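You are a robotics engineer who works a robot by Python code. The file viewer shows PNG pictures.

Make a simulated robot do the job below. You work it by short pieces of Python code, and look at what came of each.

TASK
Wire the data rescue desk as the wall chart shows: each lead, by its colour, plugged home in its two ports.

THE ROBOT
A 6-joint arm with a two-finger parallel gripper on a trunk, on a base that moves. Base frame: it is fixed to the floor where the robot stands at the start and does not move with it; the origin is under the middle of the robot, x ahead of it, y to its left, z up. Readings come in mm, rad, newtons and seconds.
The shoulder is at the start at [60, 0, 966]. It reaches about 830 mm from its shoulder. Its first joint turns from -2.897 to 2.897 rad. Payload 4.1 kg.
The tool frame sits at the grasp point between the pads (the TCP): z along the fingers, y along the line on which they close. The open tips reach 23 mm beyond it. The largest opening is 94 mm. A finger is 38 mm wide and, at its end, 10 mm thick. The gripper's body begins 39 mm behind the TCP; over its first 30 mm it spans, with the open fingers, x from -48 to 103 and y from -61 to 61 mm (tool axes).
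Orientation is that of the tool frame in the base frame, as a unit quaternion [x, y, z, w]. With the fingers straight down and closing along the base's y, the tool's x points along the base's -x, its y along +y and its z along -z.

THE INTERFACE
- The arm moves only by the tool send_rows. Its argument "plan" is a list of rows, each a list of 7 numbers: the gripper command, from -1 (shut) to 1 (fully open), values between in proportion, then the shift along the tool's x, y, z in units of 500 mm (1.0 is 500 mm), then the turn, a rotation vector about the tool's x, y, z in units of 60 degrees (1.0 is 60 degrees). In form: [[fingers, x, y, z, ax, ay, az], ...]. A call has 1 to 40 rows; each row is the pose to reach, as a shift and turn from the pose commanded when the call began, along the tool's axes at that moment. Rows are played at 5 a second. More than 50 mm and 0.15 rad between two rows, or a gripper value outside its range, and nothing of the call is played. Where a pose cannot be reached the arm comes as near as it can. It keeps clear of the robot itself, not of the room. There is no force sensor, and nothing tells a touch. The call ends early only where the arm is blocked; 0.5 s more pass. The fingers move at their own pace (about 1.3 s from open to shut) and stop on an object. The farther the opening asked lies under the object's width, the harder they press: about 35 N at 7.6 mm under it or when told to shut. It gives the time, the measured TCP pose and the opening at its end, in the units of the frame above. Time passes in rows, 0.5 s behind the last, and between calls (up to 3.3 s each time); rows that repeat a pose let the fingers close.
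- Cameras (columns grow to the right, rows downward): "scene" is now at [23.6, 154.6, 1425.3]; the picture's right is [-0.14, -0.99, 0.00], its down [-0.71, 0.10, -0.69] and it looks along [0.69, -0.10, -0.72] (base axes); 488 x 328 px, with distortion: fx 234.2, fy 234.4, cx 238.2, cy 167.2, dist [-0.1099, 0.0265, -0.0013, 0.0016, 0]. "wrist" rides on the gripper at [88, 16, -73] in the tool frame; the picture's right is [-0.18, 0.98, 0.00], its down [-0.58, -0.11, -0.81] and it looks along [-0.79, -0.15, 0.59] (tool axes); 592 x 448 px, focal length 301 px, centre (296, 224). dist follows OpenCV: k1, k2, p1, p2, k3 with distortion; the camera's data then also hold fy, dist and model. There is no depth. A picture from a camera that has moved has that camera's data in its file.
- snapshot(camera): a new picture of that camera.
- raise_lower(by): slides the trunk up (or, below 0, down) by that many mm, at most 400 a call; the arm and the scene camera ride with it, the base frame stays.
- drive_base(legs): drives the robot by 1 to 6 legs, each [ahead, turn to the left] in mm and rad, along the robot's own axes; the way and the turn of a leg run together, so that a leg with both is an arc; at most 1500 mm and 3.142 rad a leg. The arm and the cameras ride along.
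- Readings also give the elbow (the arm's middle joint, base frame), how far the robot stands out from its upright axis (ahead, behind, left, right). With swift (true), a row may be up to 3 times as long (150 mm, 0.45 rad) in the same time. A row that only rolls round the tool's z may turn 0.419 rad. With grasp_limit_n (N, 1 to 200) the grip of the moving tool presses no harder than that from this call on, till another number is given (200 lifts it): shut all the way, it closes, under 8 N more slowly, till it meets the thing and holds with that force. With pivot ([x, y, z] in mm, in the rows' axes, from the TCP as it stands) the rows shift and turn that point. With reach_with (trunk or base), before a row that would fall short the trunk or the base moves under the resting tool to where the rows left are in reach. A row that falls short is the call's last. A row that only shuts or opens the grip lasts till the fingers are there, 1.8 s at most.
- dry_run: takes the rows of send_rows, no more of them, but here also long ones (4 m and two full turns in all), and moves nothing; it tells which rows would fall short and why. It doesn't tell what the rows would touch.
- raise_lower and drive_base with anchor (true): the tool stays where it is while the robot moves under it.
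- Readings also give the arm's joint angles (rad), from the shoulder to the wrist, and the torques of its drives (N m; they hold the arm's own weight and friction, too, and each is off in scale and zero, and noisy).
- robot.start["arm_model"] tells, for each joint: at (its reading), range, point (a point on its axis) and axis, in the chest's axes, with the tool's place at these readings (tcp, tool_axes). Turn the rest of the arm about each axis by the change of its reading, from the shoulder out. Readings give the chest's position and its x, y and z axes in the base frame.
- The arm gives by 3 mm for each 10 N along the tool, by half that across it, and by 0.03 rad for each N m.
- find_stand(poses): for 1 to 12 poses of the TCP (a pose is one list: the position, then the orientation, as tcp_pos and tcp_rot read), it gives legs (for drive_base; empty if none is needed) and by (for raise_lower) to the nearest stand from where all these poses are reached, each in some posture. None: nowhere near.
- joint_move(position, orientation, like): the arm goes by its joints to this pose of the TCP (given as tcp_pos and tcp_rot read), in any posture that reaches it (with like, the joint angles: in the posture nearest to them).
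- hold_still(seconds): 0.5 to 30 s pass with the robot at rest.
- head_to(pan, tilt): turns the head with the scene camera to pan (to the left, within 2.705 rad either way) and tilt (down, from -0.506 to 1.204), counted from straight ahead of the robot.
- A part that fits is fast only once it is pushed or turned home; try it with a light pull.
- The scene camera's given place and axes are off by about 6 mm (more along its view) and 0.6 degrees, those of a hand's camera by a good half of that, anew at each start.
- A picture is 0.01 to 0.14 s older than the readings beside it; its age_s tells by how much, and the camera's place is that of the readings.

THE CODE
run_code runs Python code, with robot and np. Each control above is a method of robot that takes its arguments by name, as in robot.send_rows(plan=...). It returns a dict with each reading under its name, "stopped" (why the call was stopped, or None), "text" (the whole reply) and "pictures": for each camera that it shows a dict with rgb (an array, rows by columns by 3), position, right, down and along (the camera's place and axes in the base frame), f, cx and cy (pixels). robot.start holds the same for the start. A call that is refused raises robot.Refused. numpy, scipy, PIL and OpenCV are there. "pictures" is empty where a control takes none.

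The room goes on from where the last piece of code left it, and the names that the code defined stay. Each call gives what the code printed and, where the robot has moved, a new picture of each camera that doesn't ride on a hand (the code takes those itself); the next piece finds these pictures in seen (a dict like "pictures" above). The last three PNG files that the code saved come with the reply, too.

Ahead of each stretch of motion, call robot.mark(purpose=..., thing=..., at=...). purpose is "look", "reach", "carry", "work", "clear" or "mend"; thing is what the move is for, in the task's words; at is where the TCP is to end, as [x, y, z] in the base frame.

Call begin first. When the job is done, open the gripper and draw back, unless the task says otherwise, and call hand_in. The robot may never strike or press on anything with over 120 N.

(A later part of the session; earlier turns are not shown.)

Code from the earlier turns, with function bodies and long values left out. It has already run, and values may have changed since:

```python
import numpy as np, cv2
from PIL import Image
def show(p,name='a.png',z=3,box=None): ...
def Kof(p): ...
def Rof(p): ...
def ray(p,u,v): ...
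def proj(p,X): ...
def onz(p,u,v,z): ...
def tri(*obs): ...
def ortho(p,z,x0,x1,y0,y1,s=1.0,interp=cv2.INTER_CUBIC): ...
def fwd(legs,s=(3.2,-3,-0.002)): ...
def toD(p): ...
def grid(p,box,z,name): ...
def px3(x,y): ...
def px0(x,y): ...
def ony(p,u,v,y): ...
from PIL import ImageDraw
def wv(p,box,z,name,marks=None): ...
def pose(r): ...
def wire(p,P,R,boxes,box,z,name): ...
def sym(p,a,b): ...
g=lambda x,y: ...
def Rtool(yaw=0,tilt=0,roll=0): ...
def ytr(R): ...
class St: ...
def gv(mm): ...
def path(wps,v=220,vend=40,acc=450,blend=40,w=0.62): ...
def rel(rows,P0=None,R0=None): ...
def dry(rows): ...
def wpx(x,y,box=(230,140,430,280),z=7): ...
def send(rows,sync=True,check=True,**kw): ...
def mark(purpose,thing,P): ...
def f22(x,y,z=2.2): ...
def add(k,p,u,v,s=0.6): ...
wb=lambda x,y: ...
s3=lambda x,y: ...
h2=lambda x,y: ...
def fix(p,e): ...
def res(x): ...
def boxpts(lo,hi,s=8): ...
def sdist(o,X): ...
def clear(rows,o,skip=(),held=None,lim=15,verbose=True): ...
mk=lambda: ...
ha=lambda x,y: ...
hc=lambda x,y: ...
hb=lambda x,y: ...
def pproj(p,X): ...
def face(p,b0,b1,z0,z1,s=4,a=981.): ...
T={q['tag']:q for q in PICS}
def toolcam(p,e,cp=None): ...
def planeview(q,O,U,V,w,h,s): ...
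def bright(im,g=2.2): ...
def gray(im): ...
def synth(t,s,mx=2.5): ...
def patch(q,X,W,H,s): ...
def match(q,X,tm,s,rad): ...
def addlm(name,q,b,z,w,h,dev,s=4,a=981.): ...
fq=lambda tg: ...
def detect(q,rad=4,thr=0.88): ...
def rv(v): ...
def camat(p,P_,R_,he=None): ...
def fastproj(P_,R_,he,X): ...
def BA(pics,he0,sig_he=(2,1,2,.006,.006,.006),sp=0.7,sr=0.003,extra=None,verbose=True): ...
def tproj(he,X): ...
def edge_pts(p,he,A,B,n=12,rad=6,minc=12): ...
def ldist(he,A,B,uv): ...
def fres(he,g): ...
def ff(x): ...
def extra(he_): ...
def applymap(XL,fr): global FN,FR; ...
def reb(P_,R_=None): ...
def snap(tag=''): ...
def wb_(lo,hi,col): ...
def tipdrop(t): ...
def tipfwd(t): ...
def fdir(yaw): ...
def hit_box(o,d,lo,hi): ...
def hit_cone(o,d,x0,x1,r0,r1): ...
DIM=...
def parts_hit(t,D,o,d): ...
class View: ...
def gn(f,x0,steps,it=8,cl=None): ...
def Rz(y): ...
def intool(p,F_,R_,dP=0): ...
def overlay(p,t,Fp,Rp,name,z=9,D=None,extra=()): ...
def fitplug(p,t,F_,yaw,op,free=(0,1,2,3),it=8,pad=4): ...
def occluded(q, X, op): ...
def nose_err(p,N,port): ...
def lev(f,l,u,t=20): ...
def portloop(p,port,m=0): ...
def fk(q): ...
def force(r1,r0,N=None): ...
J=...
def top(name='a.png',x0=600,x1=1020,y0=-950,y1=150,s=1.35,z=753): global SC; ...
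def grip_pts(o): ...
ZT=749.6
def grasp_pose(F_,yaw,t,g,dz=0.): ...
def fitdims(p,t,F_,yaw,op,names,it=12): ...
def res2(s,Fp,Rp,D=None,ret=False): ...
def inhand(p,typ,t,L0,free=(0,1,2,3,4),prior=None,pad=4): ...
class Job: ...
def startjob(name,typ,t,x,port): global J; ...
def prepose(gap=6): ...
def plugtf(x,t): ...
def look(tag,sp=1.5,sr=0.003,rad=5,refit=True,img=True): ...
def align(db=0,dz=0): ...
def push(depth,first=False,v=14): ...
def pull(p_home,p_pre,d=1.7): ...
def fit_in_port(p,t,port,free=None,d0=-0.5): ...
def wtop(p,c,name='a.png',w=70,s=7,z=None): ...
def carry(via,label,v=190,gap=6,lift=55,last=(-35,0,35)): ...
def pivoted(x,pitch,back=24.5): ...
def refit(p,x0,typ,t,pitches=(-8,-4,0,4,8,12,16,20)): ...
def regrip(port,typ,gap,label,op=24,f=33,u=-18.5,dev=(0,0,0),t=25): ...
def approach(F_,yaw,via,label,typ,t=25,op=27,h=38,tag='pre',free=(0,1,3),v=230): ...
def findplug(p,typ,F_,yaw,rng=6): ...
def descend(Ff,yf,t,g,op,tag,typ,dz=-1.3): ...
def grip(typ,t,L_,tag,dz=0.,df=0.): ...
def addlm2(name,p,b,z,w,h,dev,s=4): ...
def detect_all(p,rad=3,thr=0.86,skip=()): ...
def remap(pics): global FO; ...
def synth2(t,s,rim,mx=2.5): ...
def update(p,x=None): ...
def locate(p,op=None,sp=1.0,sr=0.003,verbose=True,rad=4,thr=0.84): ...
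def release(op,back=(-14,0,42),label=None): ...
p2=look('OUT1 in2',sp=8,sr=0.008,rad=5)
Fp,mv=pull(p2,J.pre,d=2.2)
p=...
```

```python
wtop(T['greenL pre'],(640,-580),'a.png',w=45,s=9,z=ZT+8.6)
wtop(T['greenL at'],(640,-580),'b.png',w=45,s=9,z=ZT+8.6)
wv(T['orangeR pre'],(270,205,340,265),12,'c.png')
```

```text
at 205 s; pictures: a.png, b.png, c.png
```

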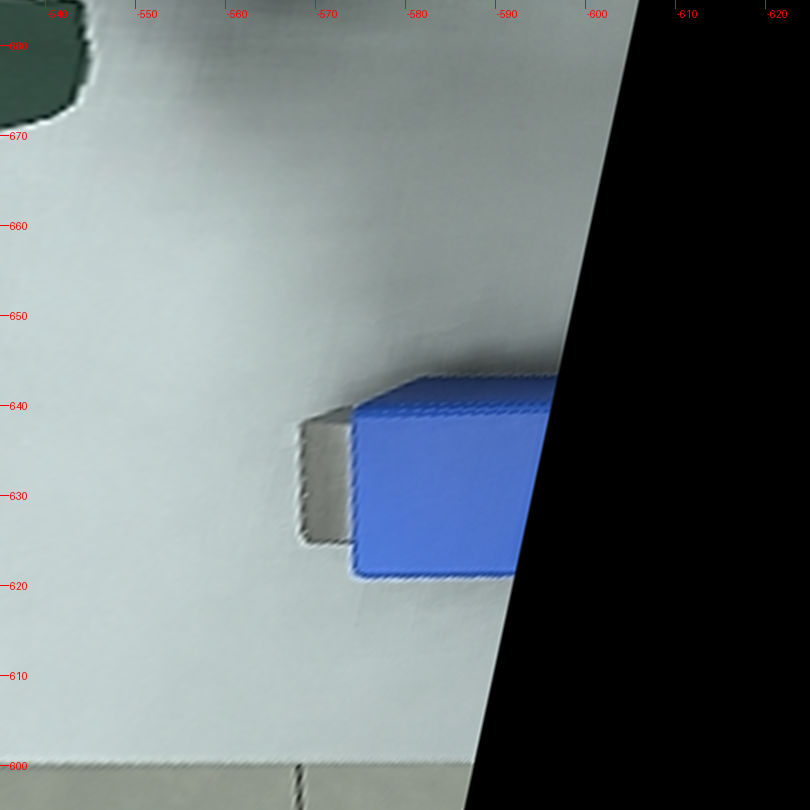

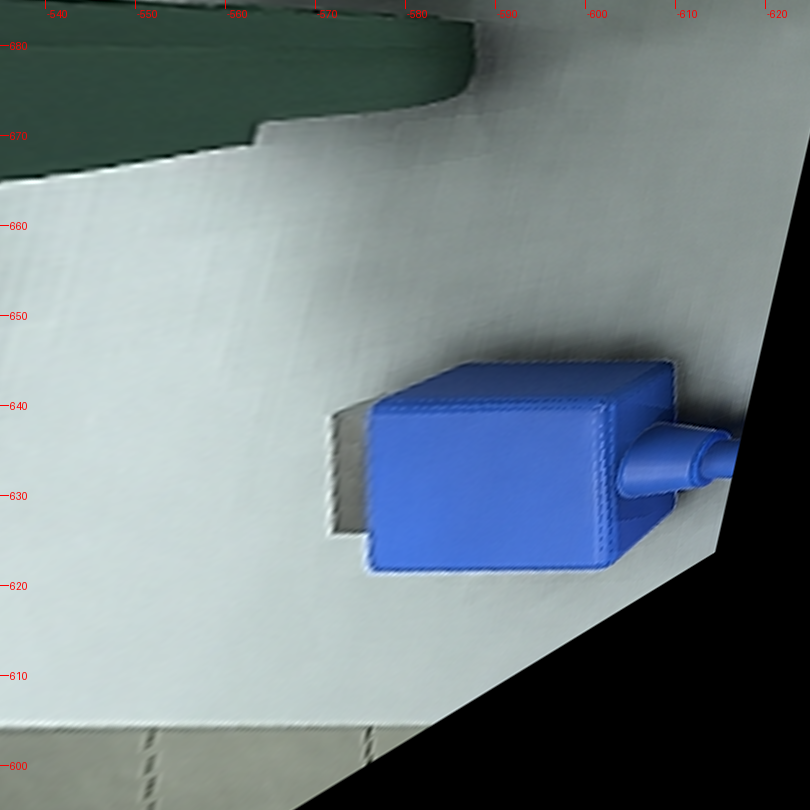

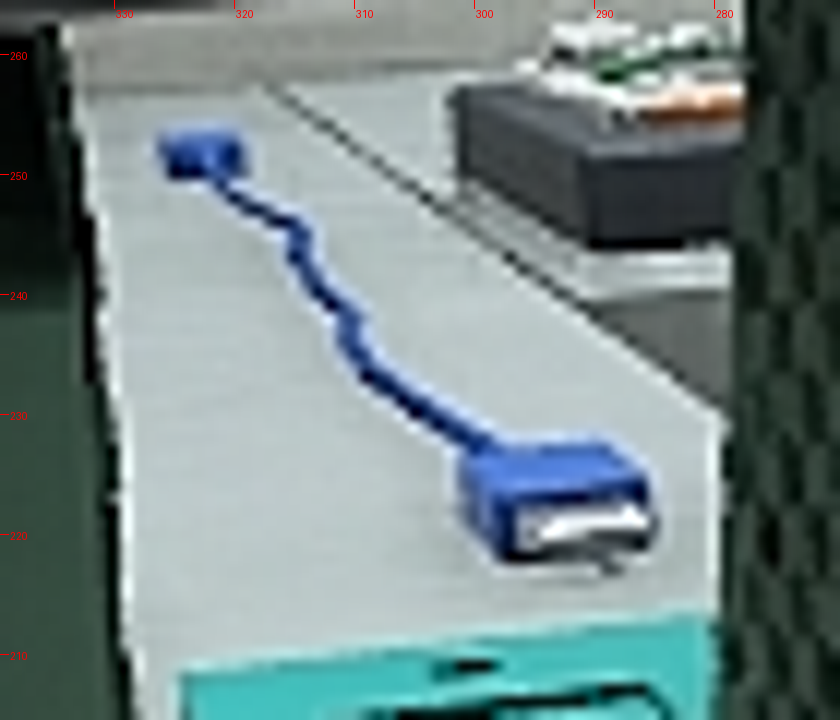

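```python
p=approach((630.5,-575),90,[((860,-690,860),15),((700,-630,850),75)],'blue lead',"h",t=25,op=31,h=36,tag='blueL pre')
Ff,yf,c=findplug(p,'h',(630.5,-575),90)
print(fitdims(p,'h',Ff,yf,p['r']['opening'],['L','W','H','nw']))
print(fitdims(T['greenR pre'],'u',(691.2,-887.3),-93.6,26.5,['L','W','H','nw']))
```

```text
near: {}
t 208.7 rows 15 meas [ 631.27 -602.99  815.6 ] err [0.77 0.4  1.38] ytr [89.72 25.2  -0.25] rot err [ 0.2  -0.25 -0.28] open 30.9
plug [ 629.32 -572.69  753.9 ] yaw 90.5 cost 0.72
(array([ 629.25, -573.43,  754.06]), np.float64(90.59206538288687), {'L': np.float64(27.012730365758028), 'W': np.float64(19.078647503980147), 'H': np.float64(8.924029147293862), 'nl': 7.1, 'nw': np.float64(13.41813536404463), 'nh': 4.5, 'rl': 8, 'r0': 3.75, 'r1': 2.75}, np.float64(0.6932879237725728))
Traceback (most recent call last):
  File "code140", line 4, in <module>
    print(fitdims(T['greenR pre'],'u',(691.2,-887.3),-93.6,26.5,['L','W','H','nw']))
          ~~~~~~~^^^^^^^^^^^^^^^^^^^^^^^^^^^^^^^^^^^^^^^^^^^^^^^^^^^^^^^^^^^^^^^^^^
  File "code58", line 3, in fitdims
    V=View(p,t,*intool(p,np.array(F_,float),Rz(yaw)),op,pad=5)
                ~~~~~~^^^^^^^^^^^^^^^^^^^^^^^^^^^^^^
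  File "code40", line 76, in intool
    def intool(p,F_,R_,dP=0): return p['Rc'].T@(F_-p['Pc']-dP),p['Rc'].T@R_
                                                ~~^~~~~~~~
ValueError: operands could not be broadcast together with shapes (2,) (3,)
at 209 s; pictures: scene, c.png, a.png, b.png
```

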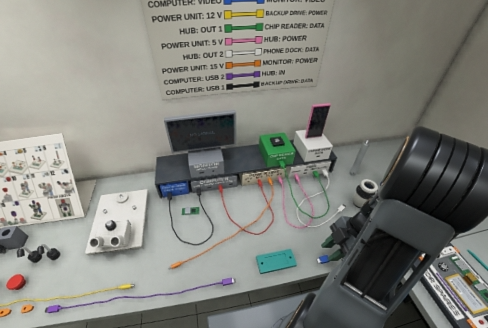

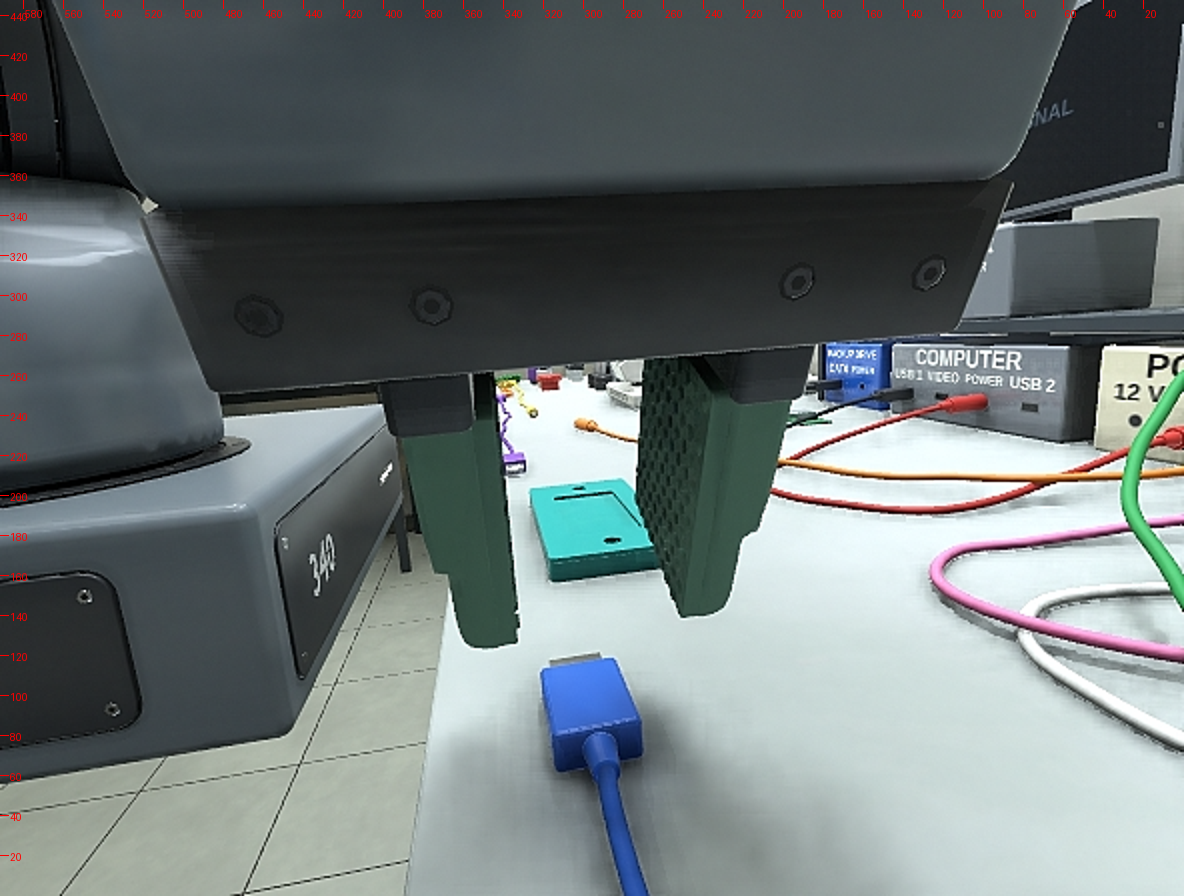

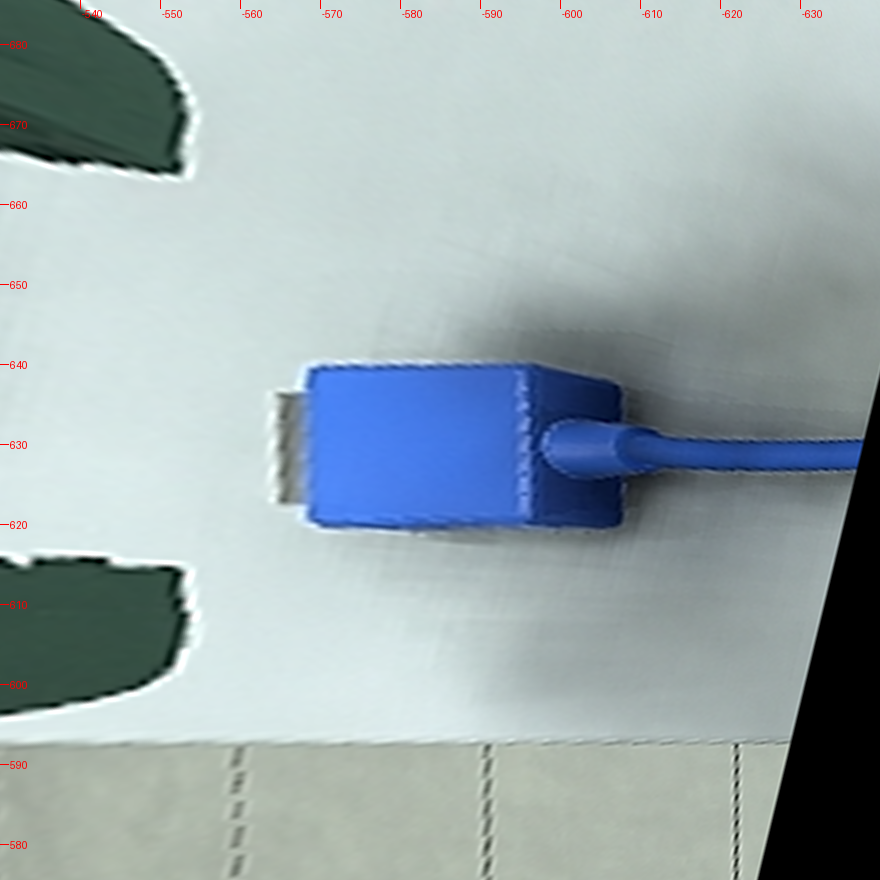

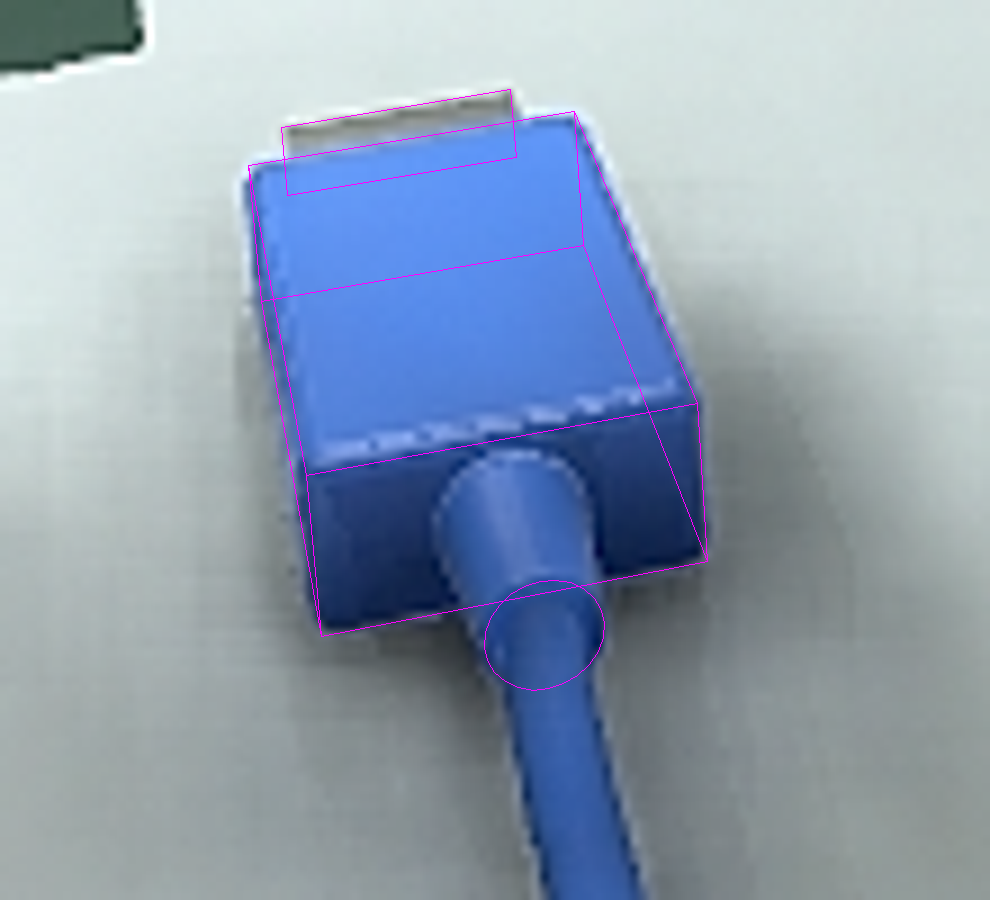

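```python
du=fitdims(T['greenR pre'],'u',(691.2,-887.3,753.9),-93.6,26.5,['L','W','H','nw']); print(du)
DIM['h'].update(W=19.1+15.4-du[2]['W'],H=8.92+8.6-du[2]['H'],L=27.0+27.7-du[2]['L']); print(DIM['h'])
Ff,yf,c=fitplug(p,'h',np.r_[Ff[:2],ZT+DIM['h']['H']/2],yf,p['r']['opening'],free=(0,1,3)); print(Ff,yf,c)
L_,dy=descend(Ff,yf,25,2.8,31,'blueL at','h',dz=-1.2)
```

```text
(array([ 691.23, -886.86,  753.93]), np.float64(-93.36781958098265), {'L': np.float64(26.810688346878326), 'W': np.float64(14.963792021241982), 'H': np.float64(8.656411331993754), 'nl': 7.1, 'nw': np.float64(11.767449579870865), 'nh': 4.5, 'rl': 8, 'r0': 3.75, 'r1': 2.75}, np.float64(0.48198077908334985))
{'L': np.float64(27.889311653121677), 'W': np.float64(19.536207978758018), 'H': np.float64(8.863588668006246), 'nl': 7.1, 'nw': 14, 'nh': 4.5, 'rl': 8, 'r0': 3.75, 'r1': 2.75}
[ 629.22 -572.92  754.03] 90.55164467640537 0.8565179222494809
t 209.5 rows 3 meas [ 629.22 -601.87  779.6 ] err [-0.28  0.25  2.58] ytr [90.17 25.32 -0.12] rot err [ 0.32 -0.11 -0.38] open 30.9
F [ 0.42  0.46 -8.77]
in hand by size [ 30.    -0.13 -25.18] by touch [ 28.55   0.03 -24.64] g 2.15 dyaw -0.03 cost 0.79
at 210 s; pictures: scene, a.png
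```

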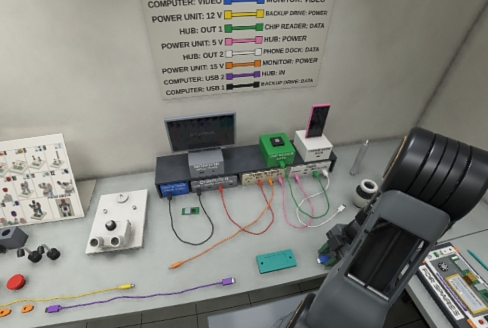

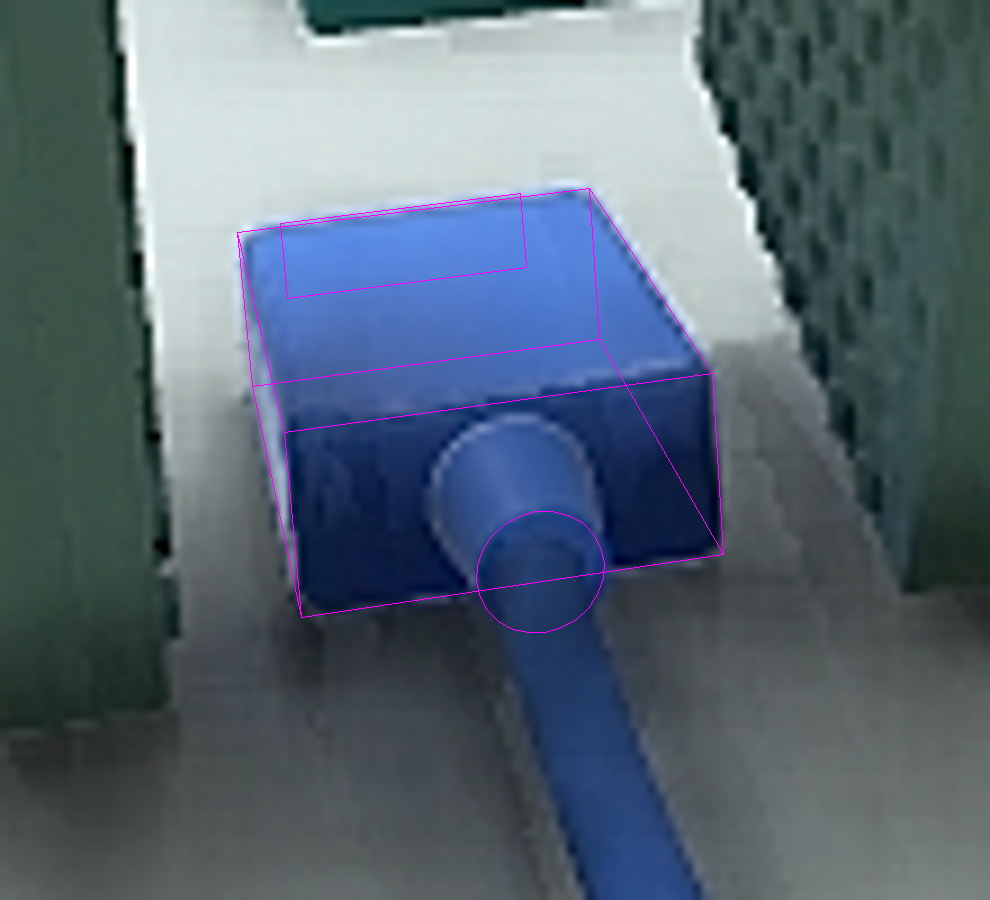

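```python
x=grip('h',25,L_,'blueL grip',dz=0.9,df=-1.2)
print(inhand(T['blueL grip'],'h',25,x,free=(0,1,2,3))[:2])
```

```text
t 210.3 rows 1 meas [ 630.54 -602.96  778.4 ] err [1.06 0.36 0.48] ytr [90.08 25.15 -0.07] rot err [ 0.15 -0.07 -0.47] open 18.7
F [-0.03  0.41  8.05]
fit [ 30.28   0.22 -24.64   0.28   0.  ] c 0.93
(array([ 29.54,   0.4 , -24.33,   0.45,   0.  ]), np.float64(0.9254843739467934))
at 210 s; pictures: scene, a.png
```

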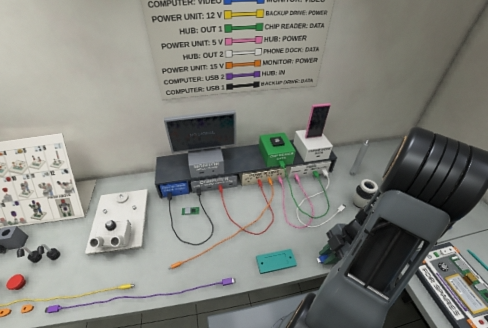

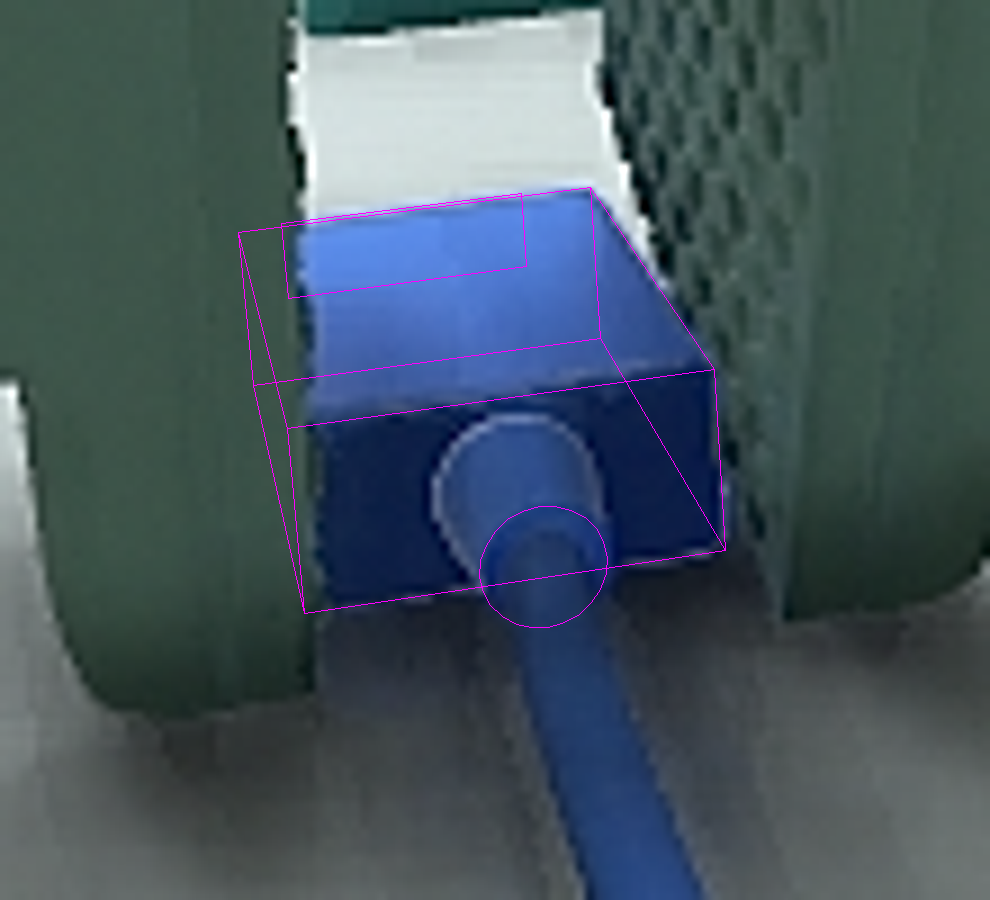

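```python
def tract(E,pts,L=425):
    E=np.array(E,float); out=[]
    for A,B in zip(pts[:-1],pts[1:]):
        for t in np.linspace(0,1,40):
            H=np.array(A,float)*(1-t)+np.array(B,float)*t; d=np.linalg.norm(H-E)
            if d>L: E=H+(E-H)*L/d
        out.append((np.round(H),np.round(E),round(np.degrees(np.arctan2(*(E-H)[::-1])))))
    for o in out: print(o)
tract((631,-1048),[(629,-610),(725,-470),(770,-300),(860,-284),(940,-284)])
print(); tract((690,183),[(689,-256),(712,-472),(810,-517),(940,-517)])
```

```text
(array([ 725., -470.]), array([ 646., -888.]), -101)
(array([ 770., -300.]), array([ 681., -716.]), -102)
(array([ 860., -284.]), array([ 694., -675.]), -113)
(array([ 940., -284.]), array([ 712., -642.]), -123)

(array([ 712., -472.]), array([695., -47.]), 92)
(array([ 810., -517.]), array([ 704., -105.]), 104)
(array([ 940., -517.]), array([ 724., -151.]), 121)
at 210 s; pictures: none, as the robot has not moved
```

```python
startjob('blue','h',25,[30.2,0.1,-24.6,0.2,0],'cvid')
p=carry([((730,-490,850),68),((780,-310,850),35),((860,-284,835),5)],'blue lead to COMPUTER VIDEO',lift=50,last=(-35,0,22),v=190)
top('c.png',600,1020,-1120,-100,1.3)
```

```text
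near: {('fing', 'table'): (4.7, 1)}
t 214.5 rows 19 meas [ 935.91 -282.94  795.7 ] err [1.95 1.18 1.21] ytr [ 0.02 25.1   0.27] rot err [ 0.27 -0.1   0.02] open 18.7
located cvid pre 12 rms 0.12 dev [-0.49  0.14  0.68] [ 0.13 -0.06  0.09]
in hand [ 30.2    0.68 -24.17   1.23   1.24] c 0.80
nose-port [-6.17 -0.02 -0.08] +- [0.06 0.06 0.03] body gap 13.27 ytr [ 0.09 25.06  0.13]
at 215 s; pictures: scene, a.png, b.png, c.png
```

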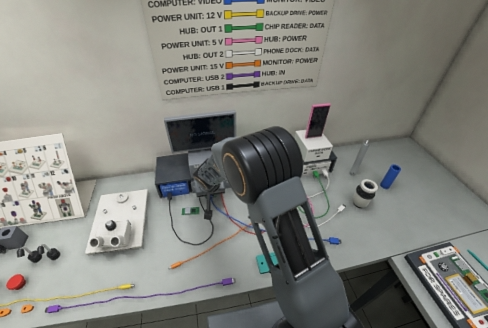

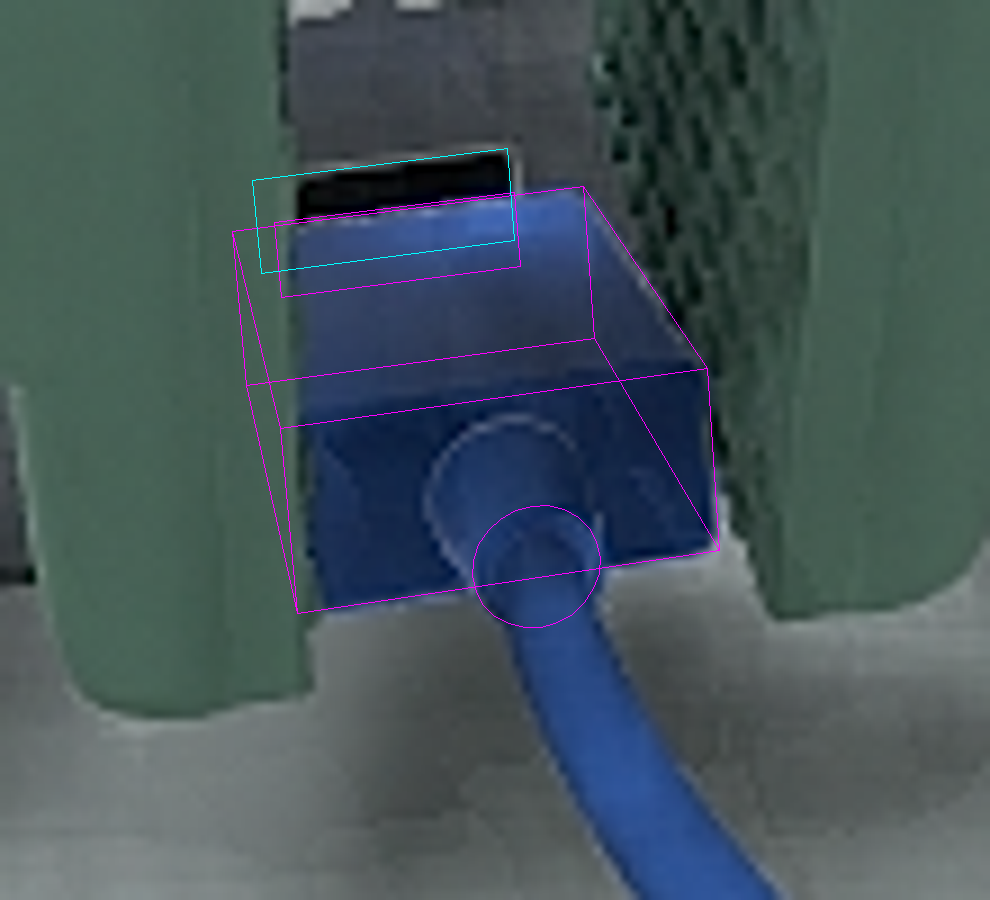

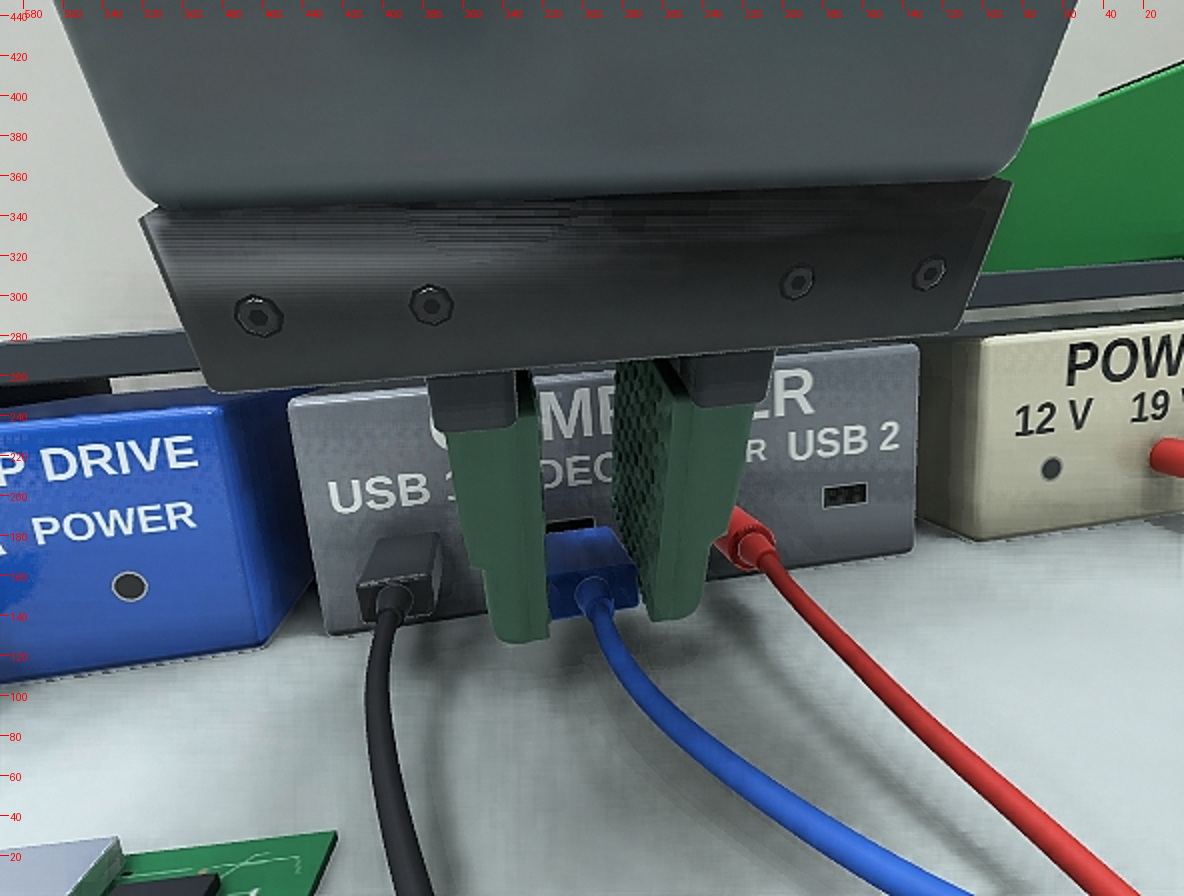

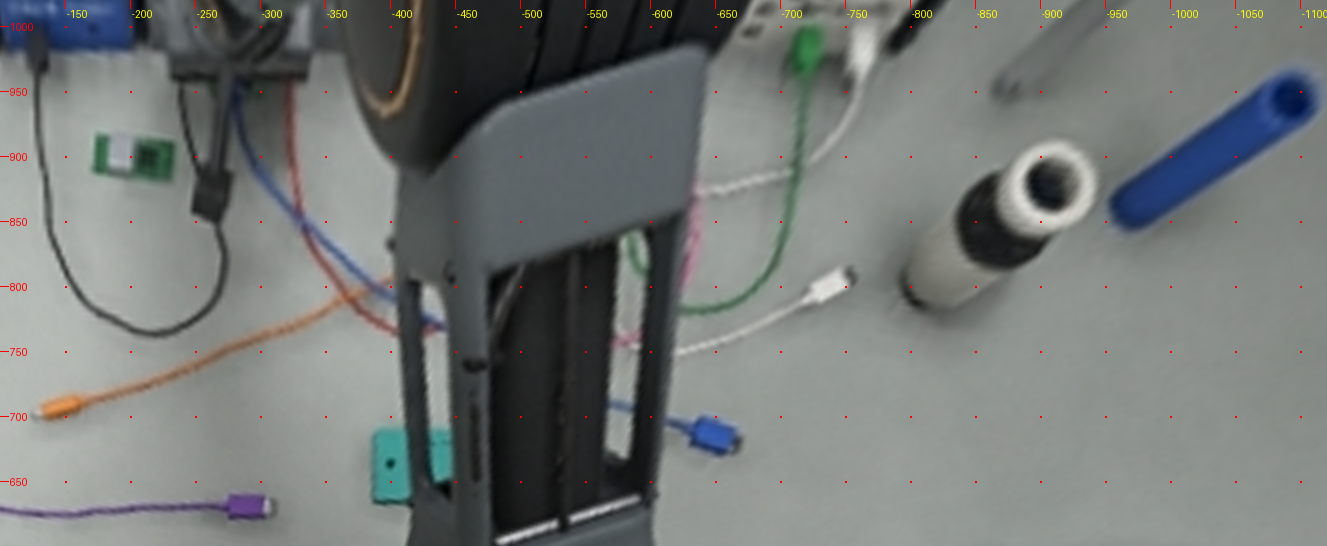

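```python
update(p,[30.2,0.35,-24.35,0.6,0.8]); align(dz=-0.1); push(8,True); p1=look('cvid in1',sp=4,sr=0.006,rad=5)
```

```text
nose-port [-6.17  0.28  0.27] [0.06 0.06 0.03]
t 216.0 rows 6 meas [ 944.63 -284.03  795.4 ] err [-3.5   0.38  1.28] ytr [ 0.08 24.49  0.12] rot err [0.12 0.51 0.08] open 18.7
cmd depth 8 F [11.85 -0.63 -2.11]
located cvid in1 10 rms 0.14 dev [-5.59  0.28  0.65] [0.05 0.23 0.16]
in hand [ 30.2    0.46 -23.56   0.92   2.66] c 0.76
nose-port [ 2.78  0.15 -0.32] +- [0.07 0.06 0.03] body gap 4.32 ytr [ 0.16 24.77  0.05]
at 216 s; pictures: scene, b.png, a.png
```

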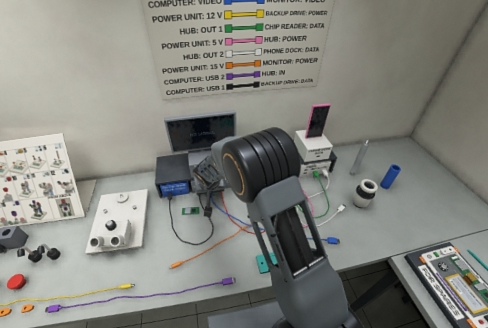

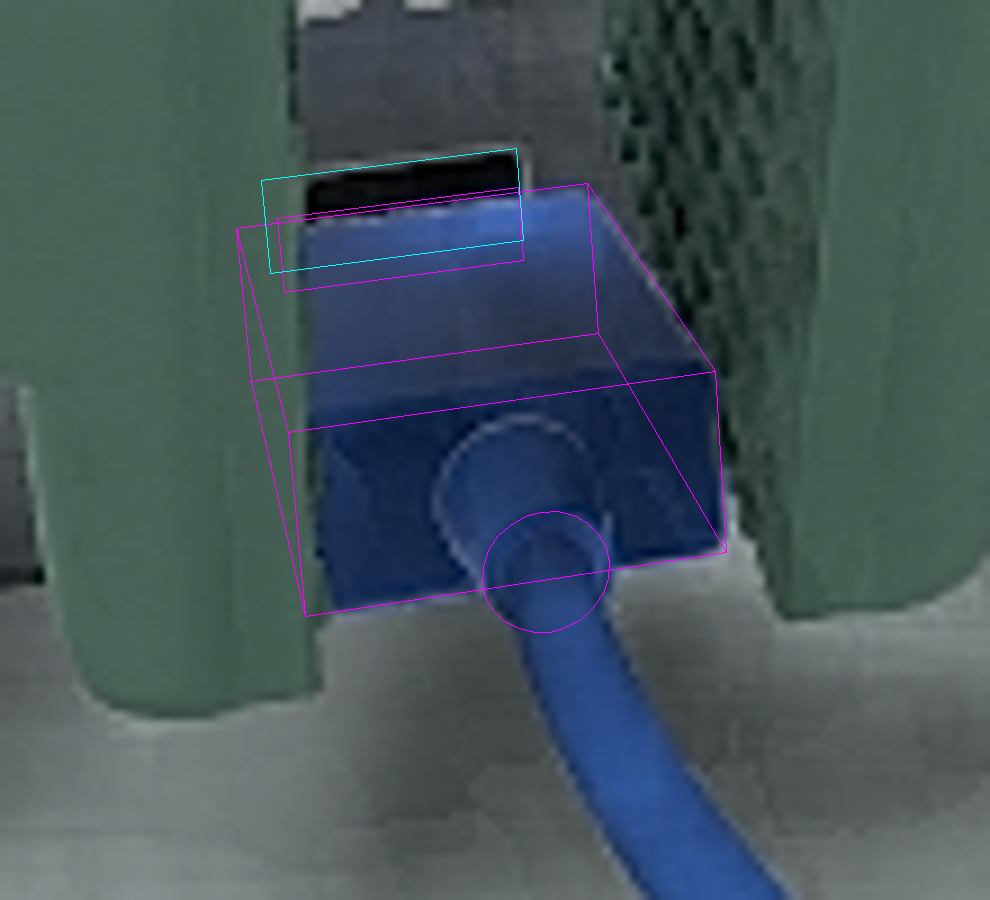

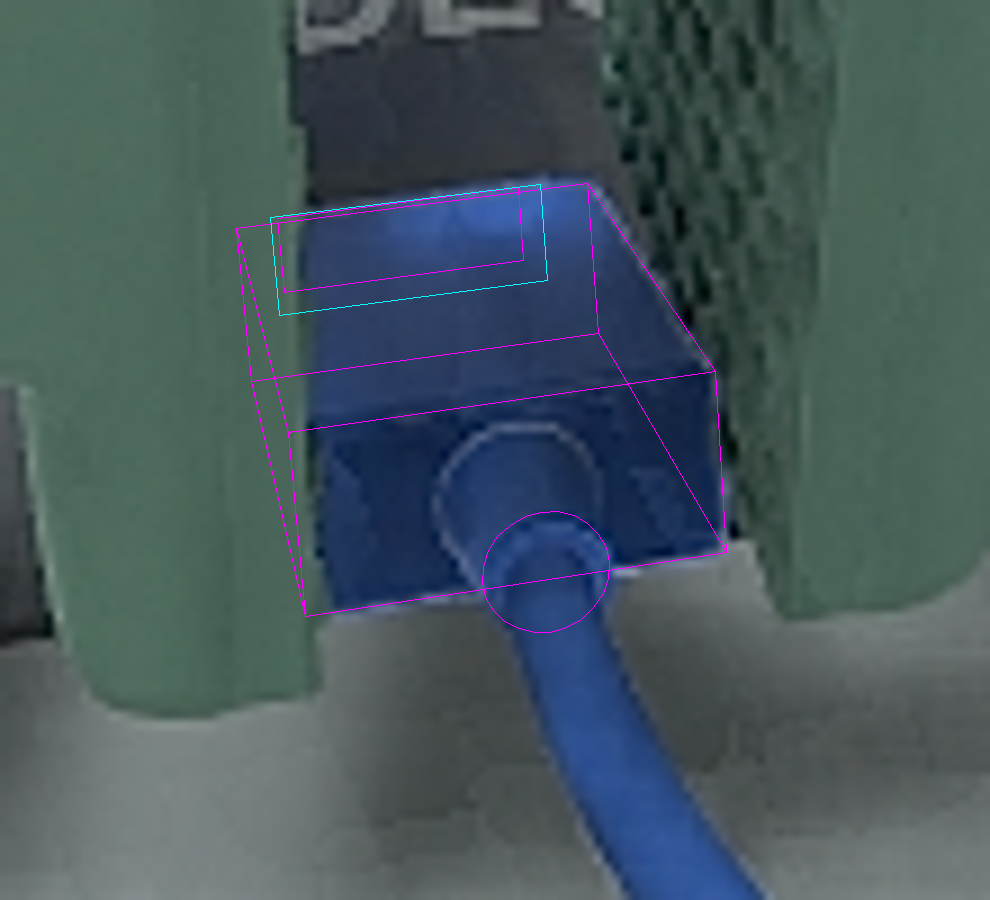

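```python
J.Pal[2]+=0.7; push(16.5); p2=look('cvid in2',sp=8,sr=0.008,rad=5)
```

```text
t 217.0 rows 4 meas [ 949.54 -283.91  795.5 ] err [-7.1   0.49  0.68] ytr [-0.09 23.63  0.06] rot err [ 0.06  1.37 -0.09] open 18.7
cmd depth 16.5 F [22.52 -2.22 -2.53]
located cvid in2 10 rms 0.14 dev [-9.66  0.35  0.51] [0.03 0.94 0.08]
in hand [ 30.2    0.36 -23.73   0.78   2.56] c 0.72
nose-port [ 6.91  0.15 -0.22] +- [0.06 0.05 0.04] body gap 0.19 ytr [ 0.08 24.06  0.03]
at 217 s; pictures: scene, a.png
```

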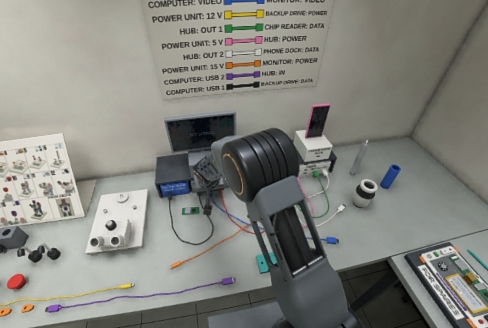

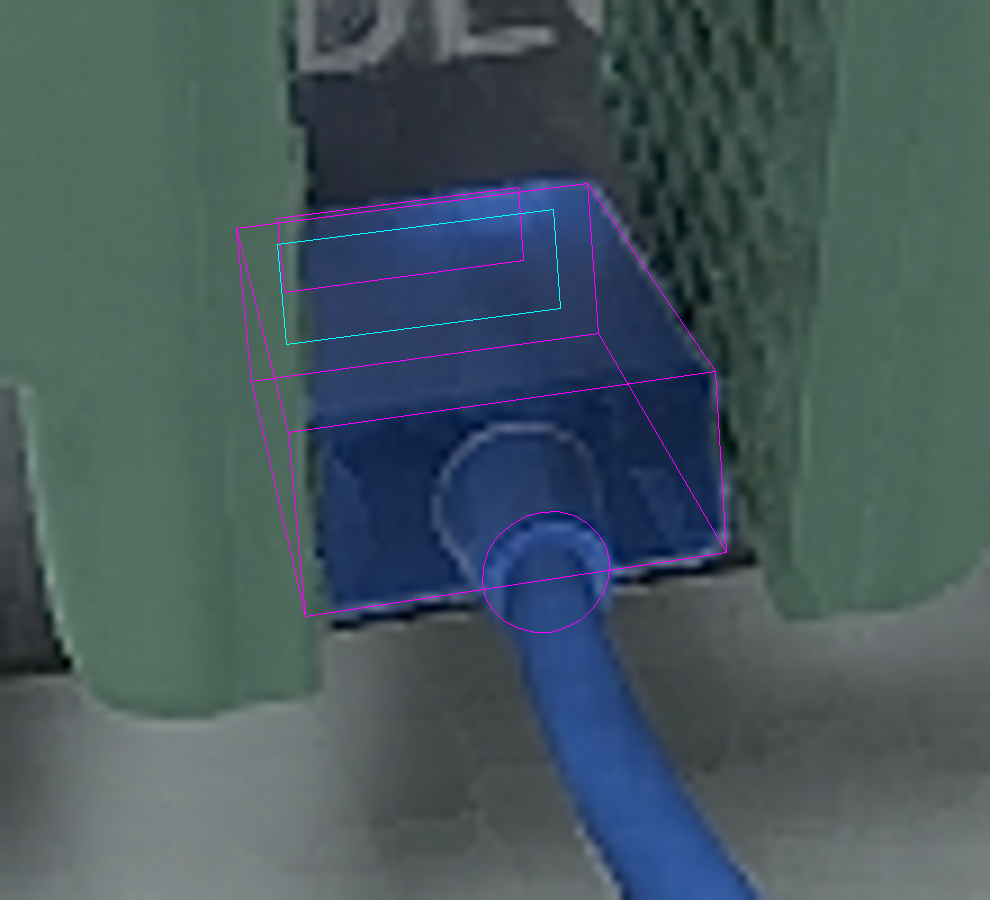

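```python
Fp,mv=pull(p2,J.pre,d=2.2)
if mv<1.2:
    p=release(30); wv(p,(200,40,420,260),5,'b.png'); top('c.png',600,1020,-900,-60,1.6)
```

```text
t 217.7 rows 2 meas [ 948.31 -283.49  795.8 ] err [3.03 0.92 0.98] ytr [ 0.1  25.08  0.13] rot err [ 0.13 -0.08  0.1 ] open 18.7
located cvid pull 10 rms 0.14 dev [ 1.06  0.32 -0.1 ] [ 0.18 -0.14  0.08]
pull F [-4.62 -2.56  3.6 ] moved back 0.65
t 218.7 rows 1 meas [ 945.68 -283.44  796.2 ] err [0.41 0.97 1.38] ytr [ 0.13 25.1   0.25] rot err [ 0.25 -0.1   0.13] open 29.7
t 219.7 rows 3 meas [ 931.35 -284.23  837.4 ] err [0.08 0.17 0.58] ytr [ 0.13 25.1   0.25] rot err [ 0.25 -0.1   0.13] open 29.7
located cvid out 14 rms 0.11 dev [-1.92  0.03  1.07] [ 0.19 -0.13  0.16]
seat ('gap 0.87 lat -0.33', 'yaw -0.4 pitch 0.6', 'c 1.12')
at 220 s; pictures: scene, a.png, b.png, c.png
```

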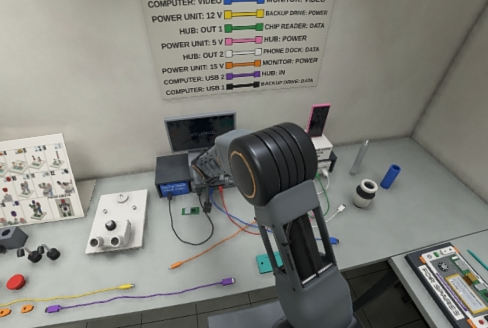

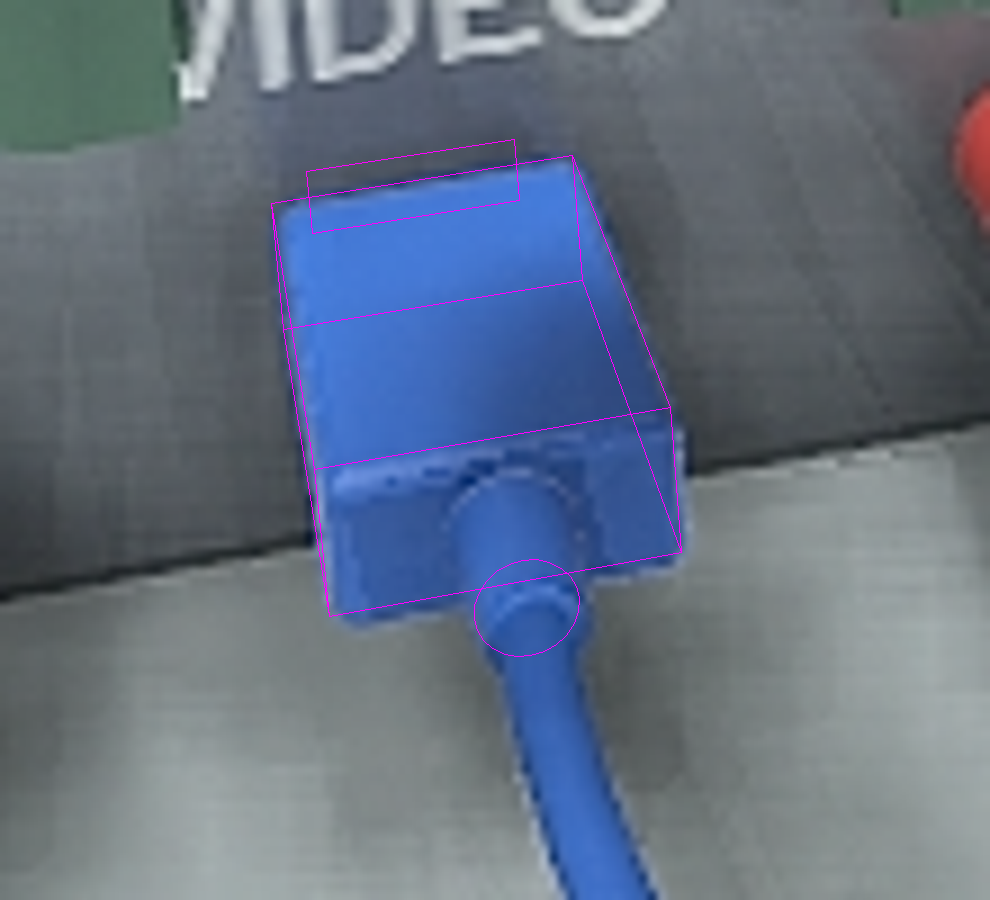

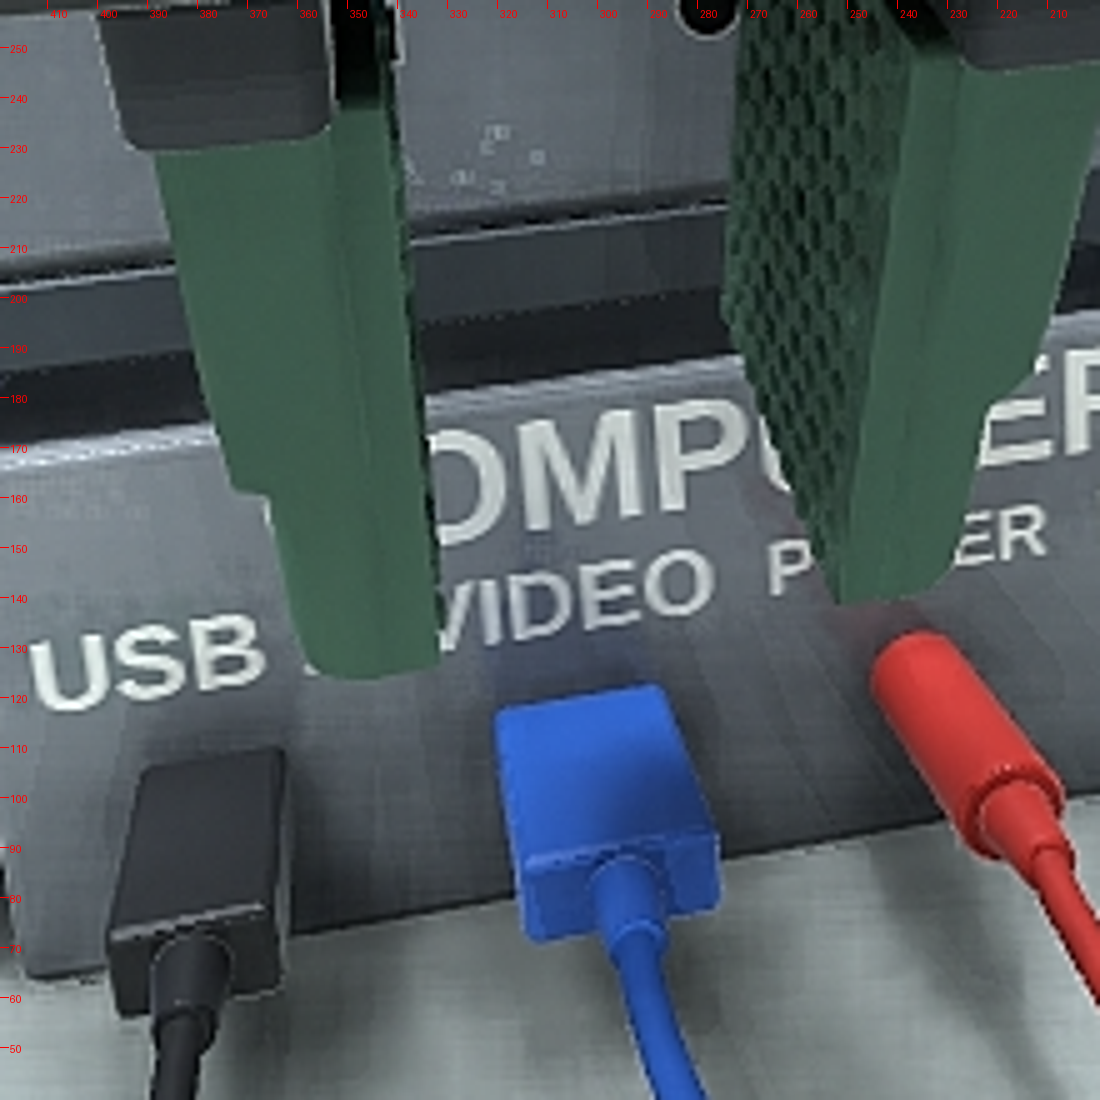

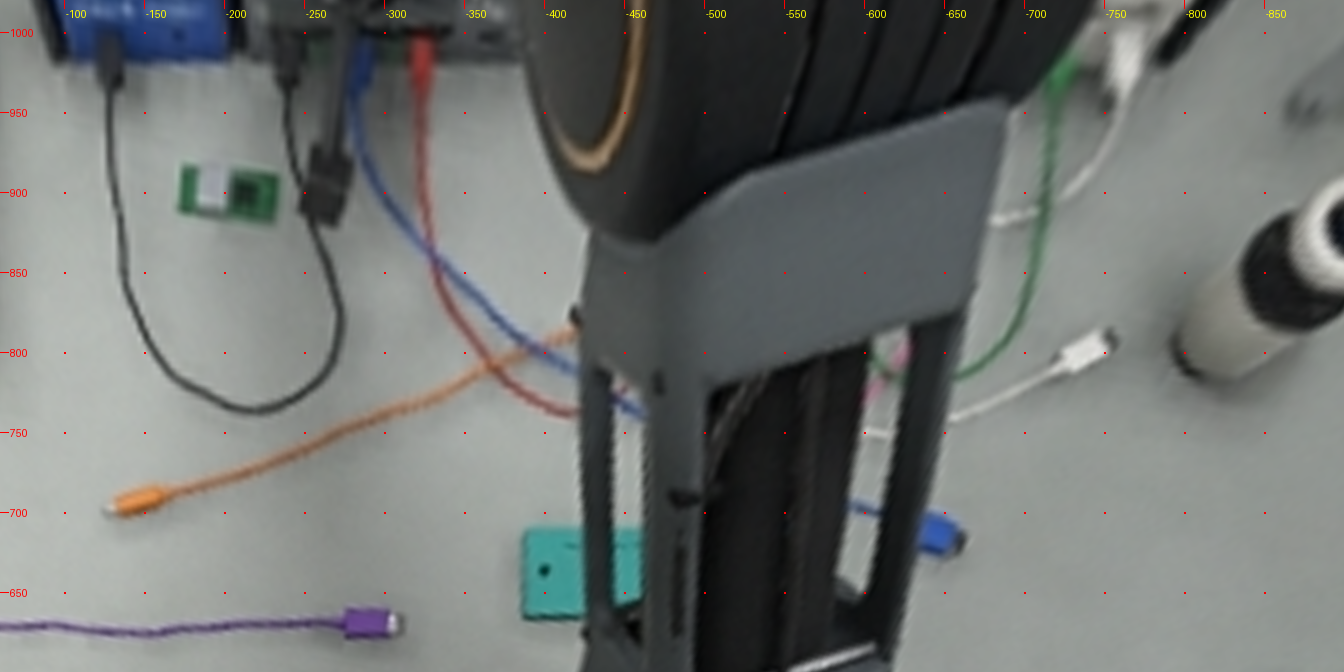

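```python
p=T['cvid out']
for port,typ in [('USB1','u'),('cvid','h'),('cpow','b')]:
    for d0 in (-1.5,0):
        print(port,fit_in_port(p,typ,port,d0=d0)[:3])
# front top edge of each plug, projected on the level of its top face
im=Image.fromarray(planeview(p['c'],(990,-228,770.69+4.4),(0,-1,0),(-1,0,0),75,55,14)); d=ImageDraw.Draw(im)
for a in (977,949.3): d.line([0,(990-a)*14,1050,(990-a)*14],fill=(255,0,0))
im.save('a.png')
```

```text
USB1 ('gap -0.28 lat -0.66', 'yaw -0.9 pitch 3.6', 'c 0.59')
USB1 ('gap -0.96 lat -0.47', 'yaw -0.8 pitch 4.7', 'c 0.58')
cvid ('gap 0.92 lat -0.34', 'yaw -0.5 pitch 0.6', 'c 1.14')
cvid ('gap 0.92 lat -0.33', 'yaw -0.5 pitch 0.5', 'c 1.12')
cpow ('gap 0.18 lat -0.10', 'yaw -0.3 pitch 2.1', 'c 1.03')
cpow ('gap 0.21 lat -0.08', 'yaw -0.2 pitch 2.0', 'c 0.92')
at 220 s; pictures: a.png
```

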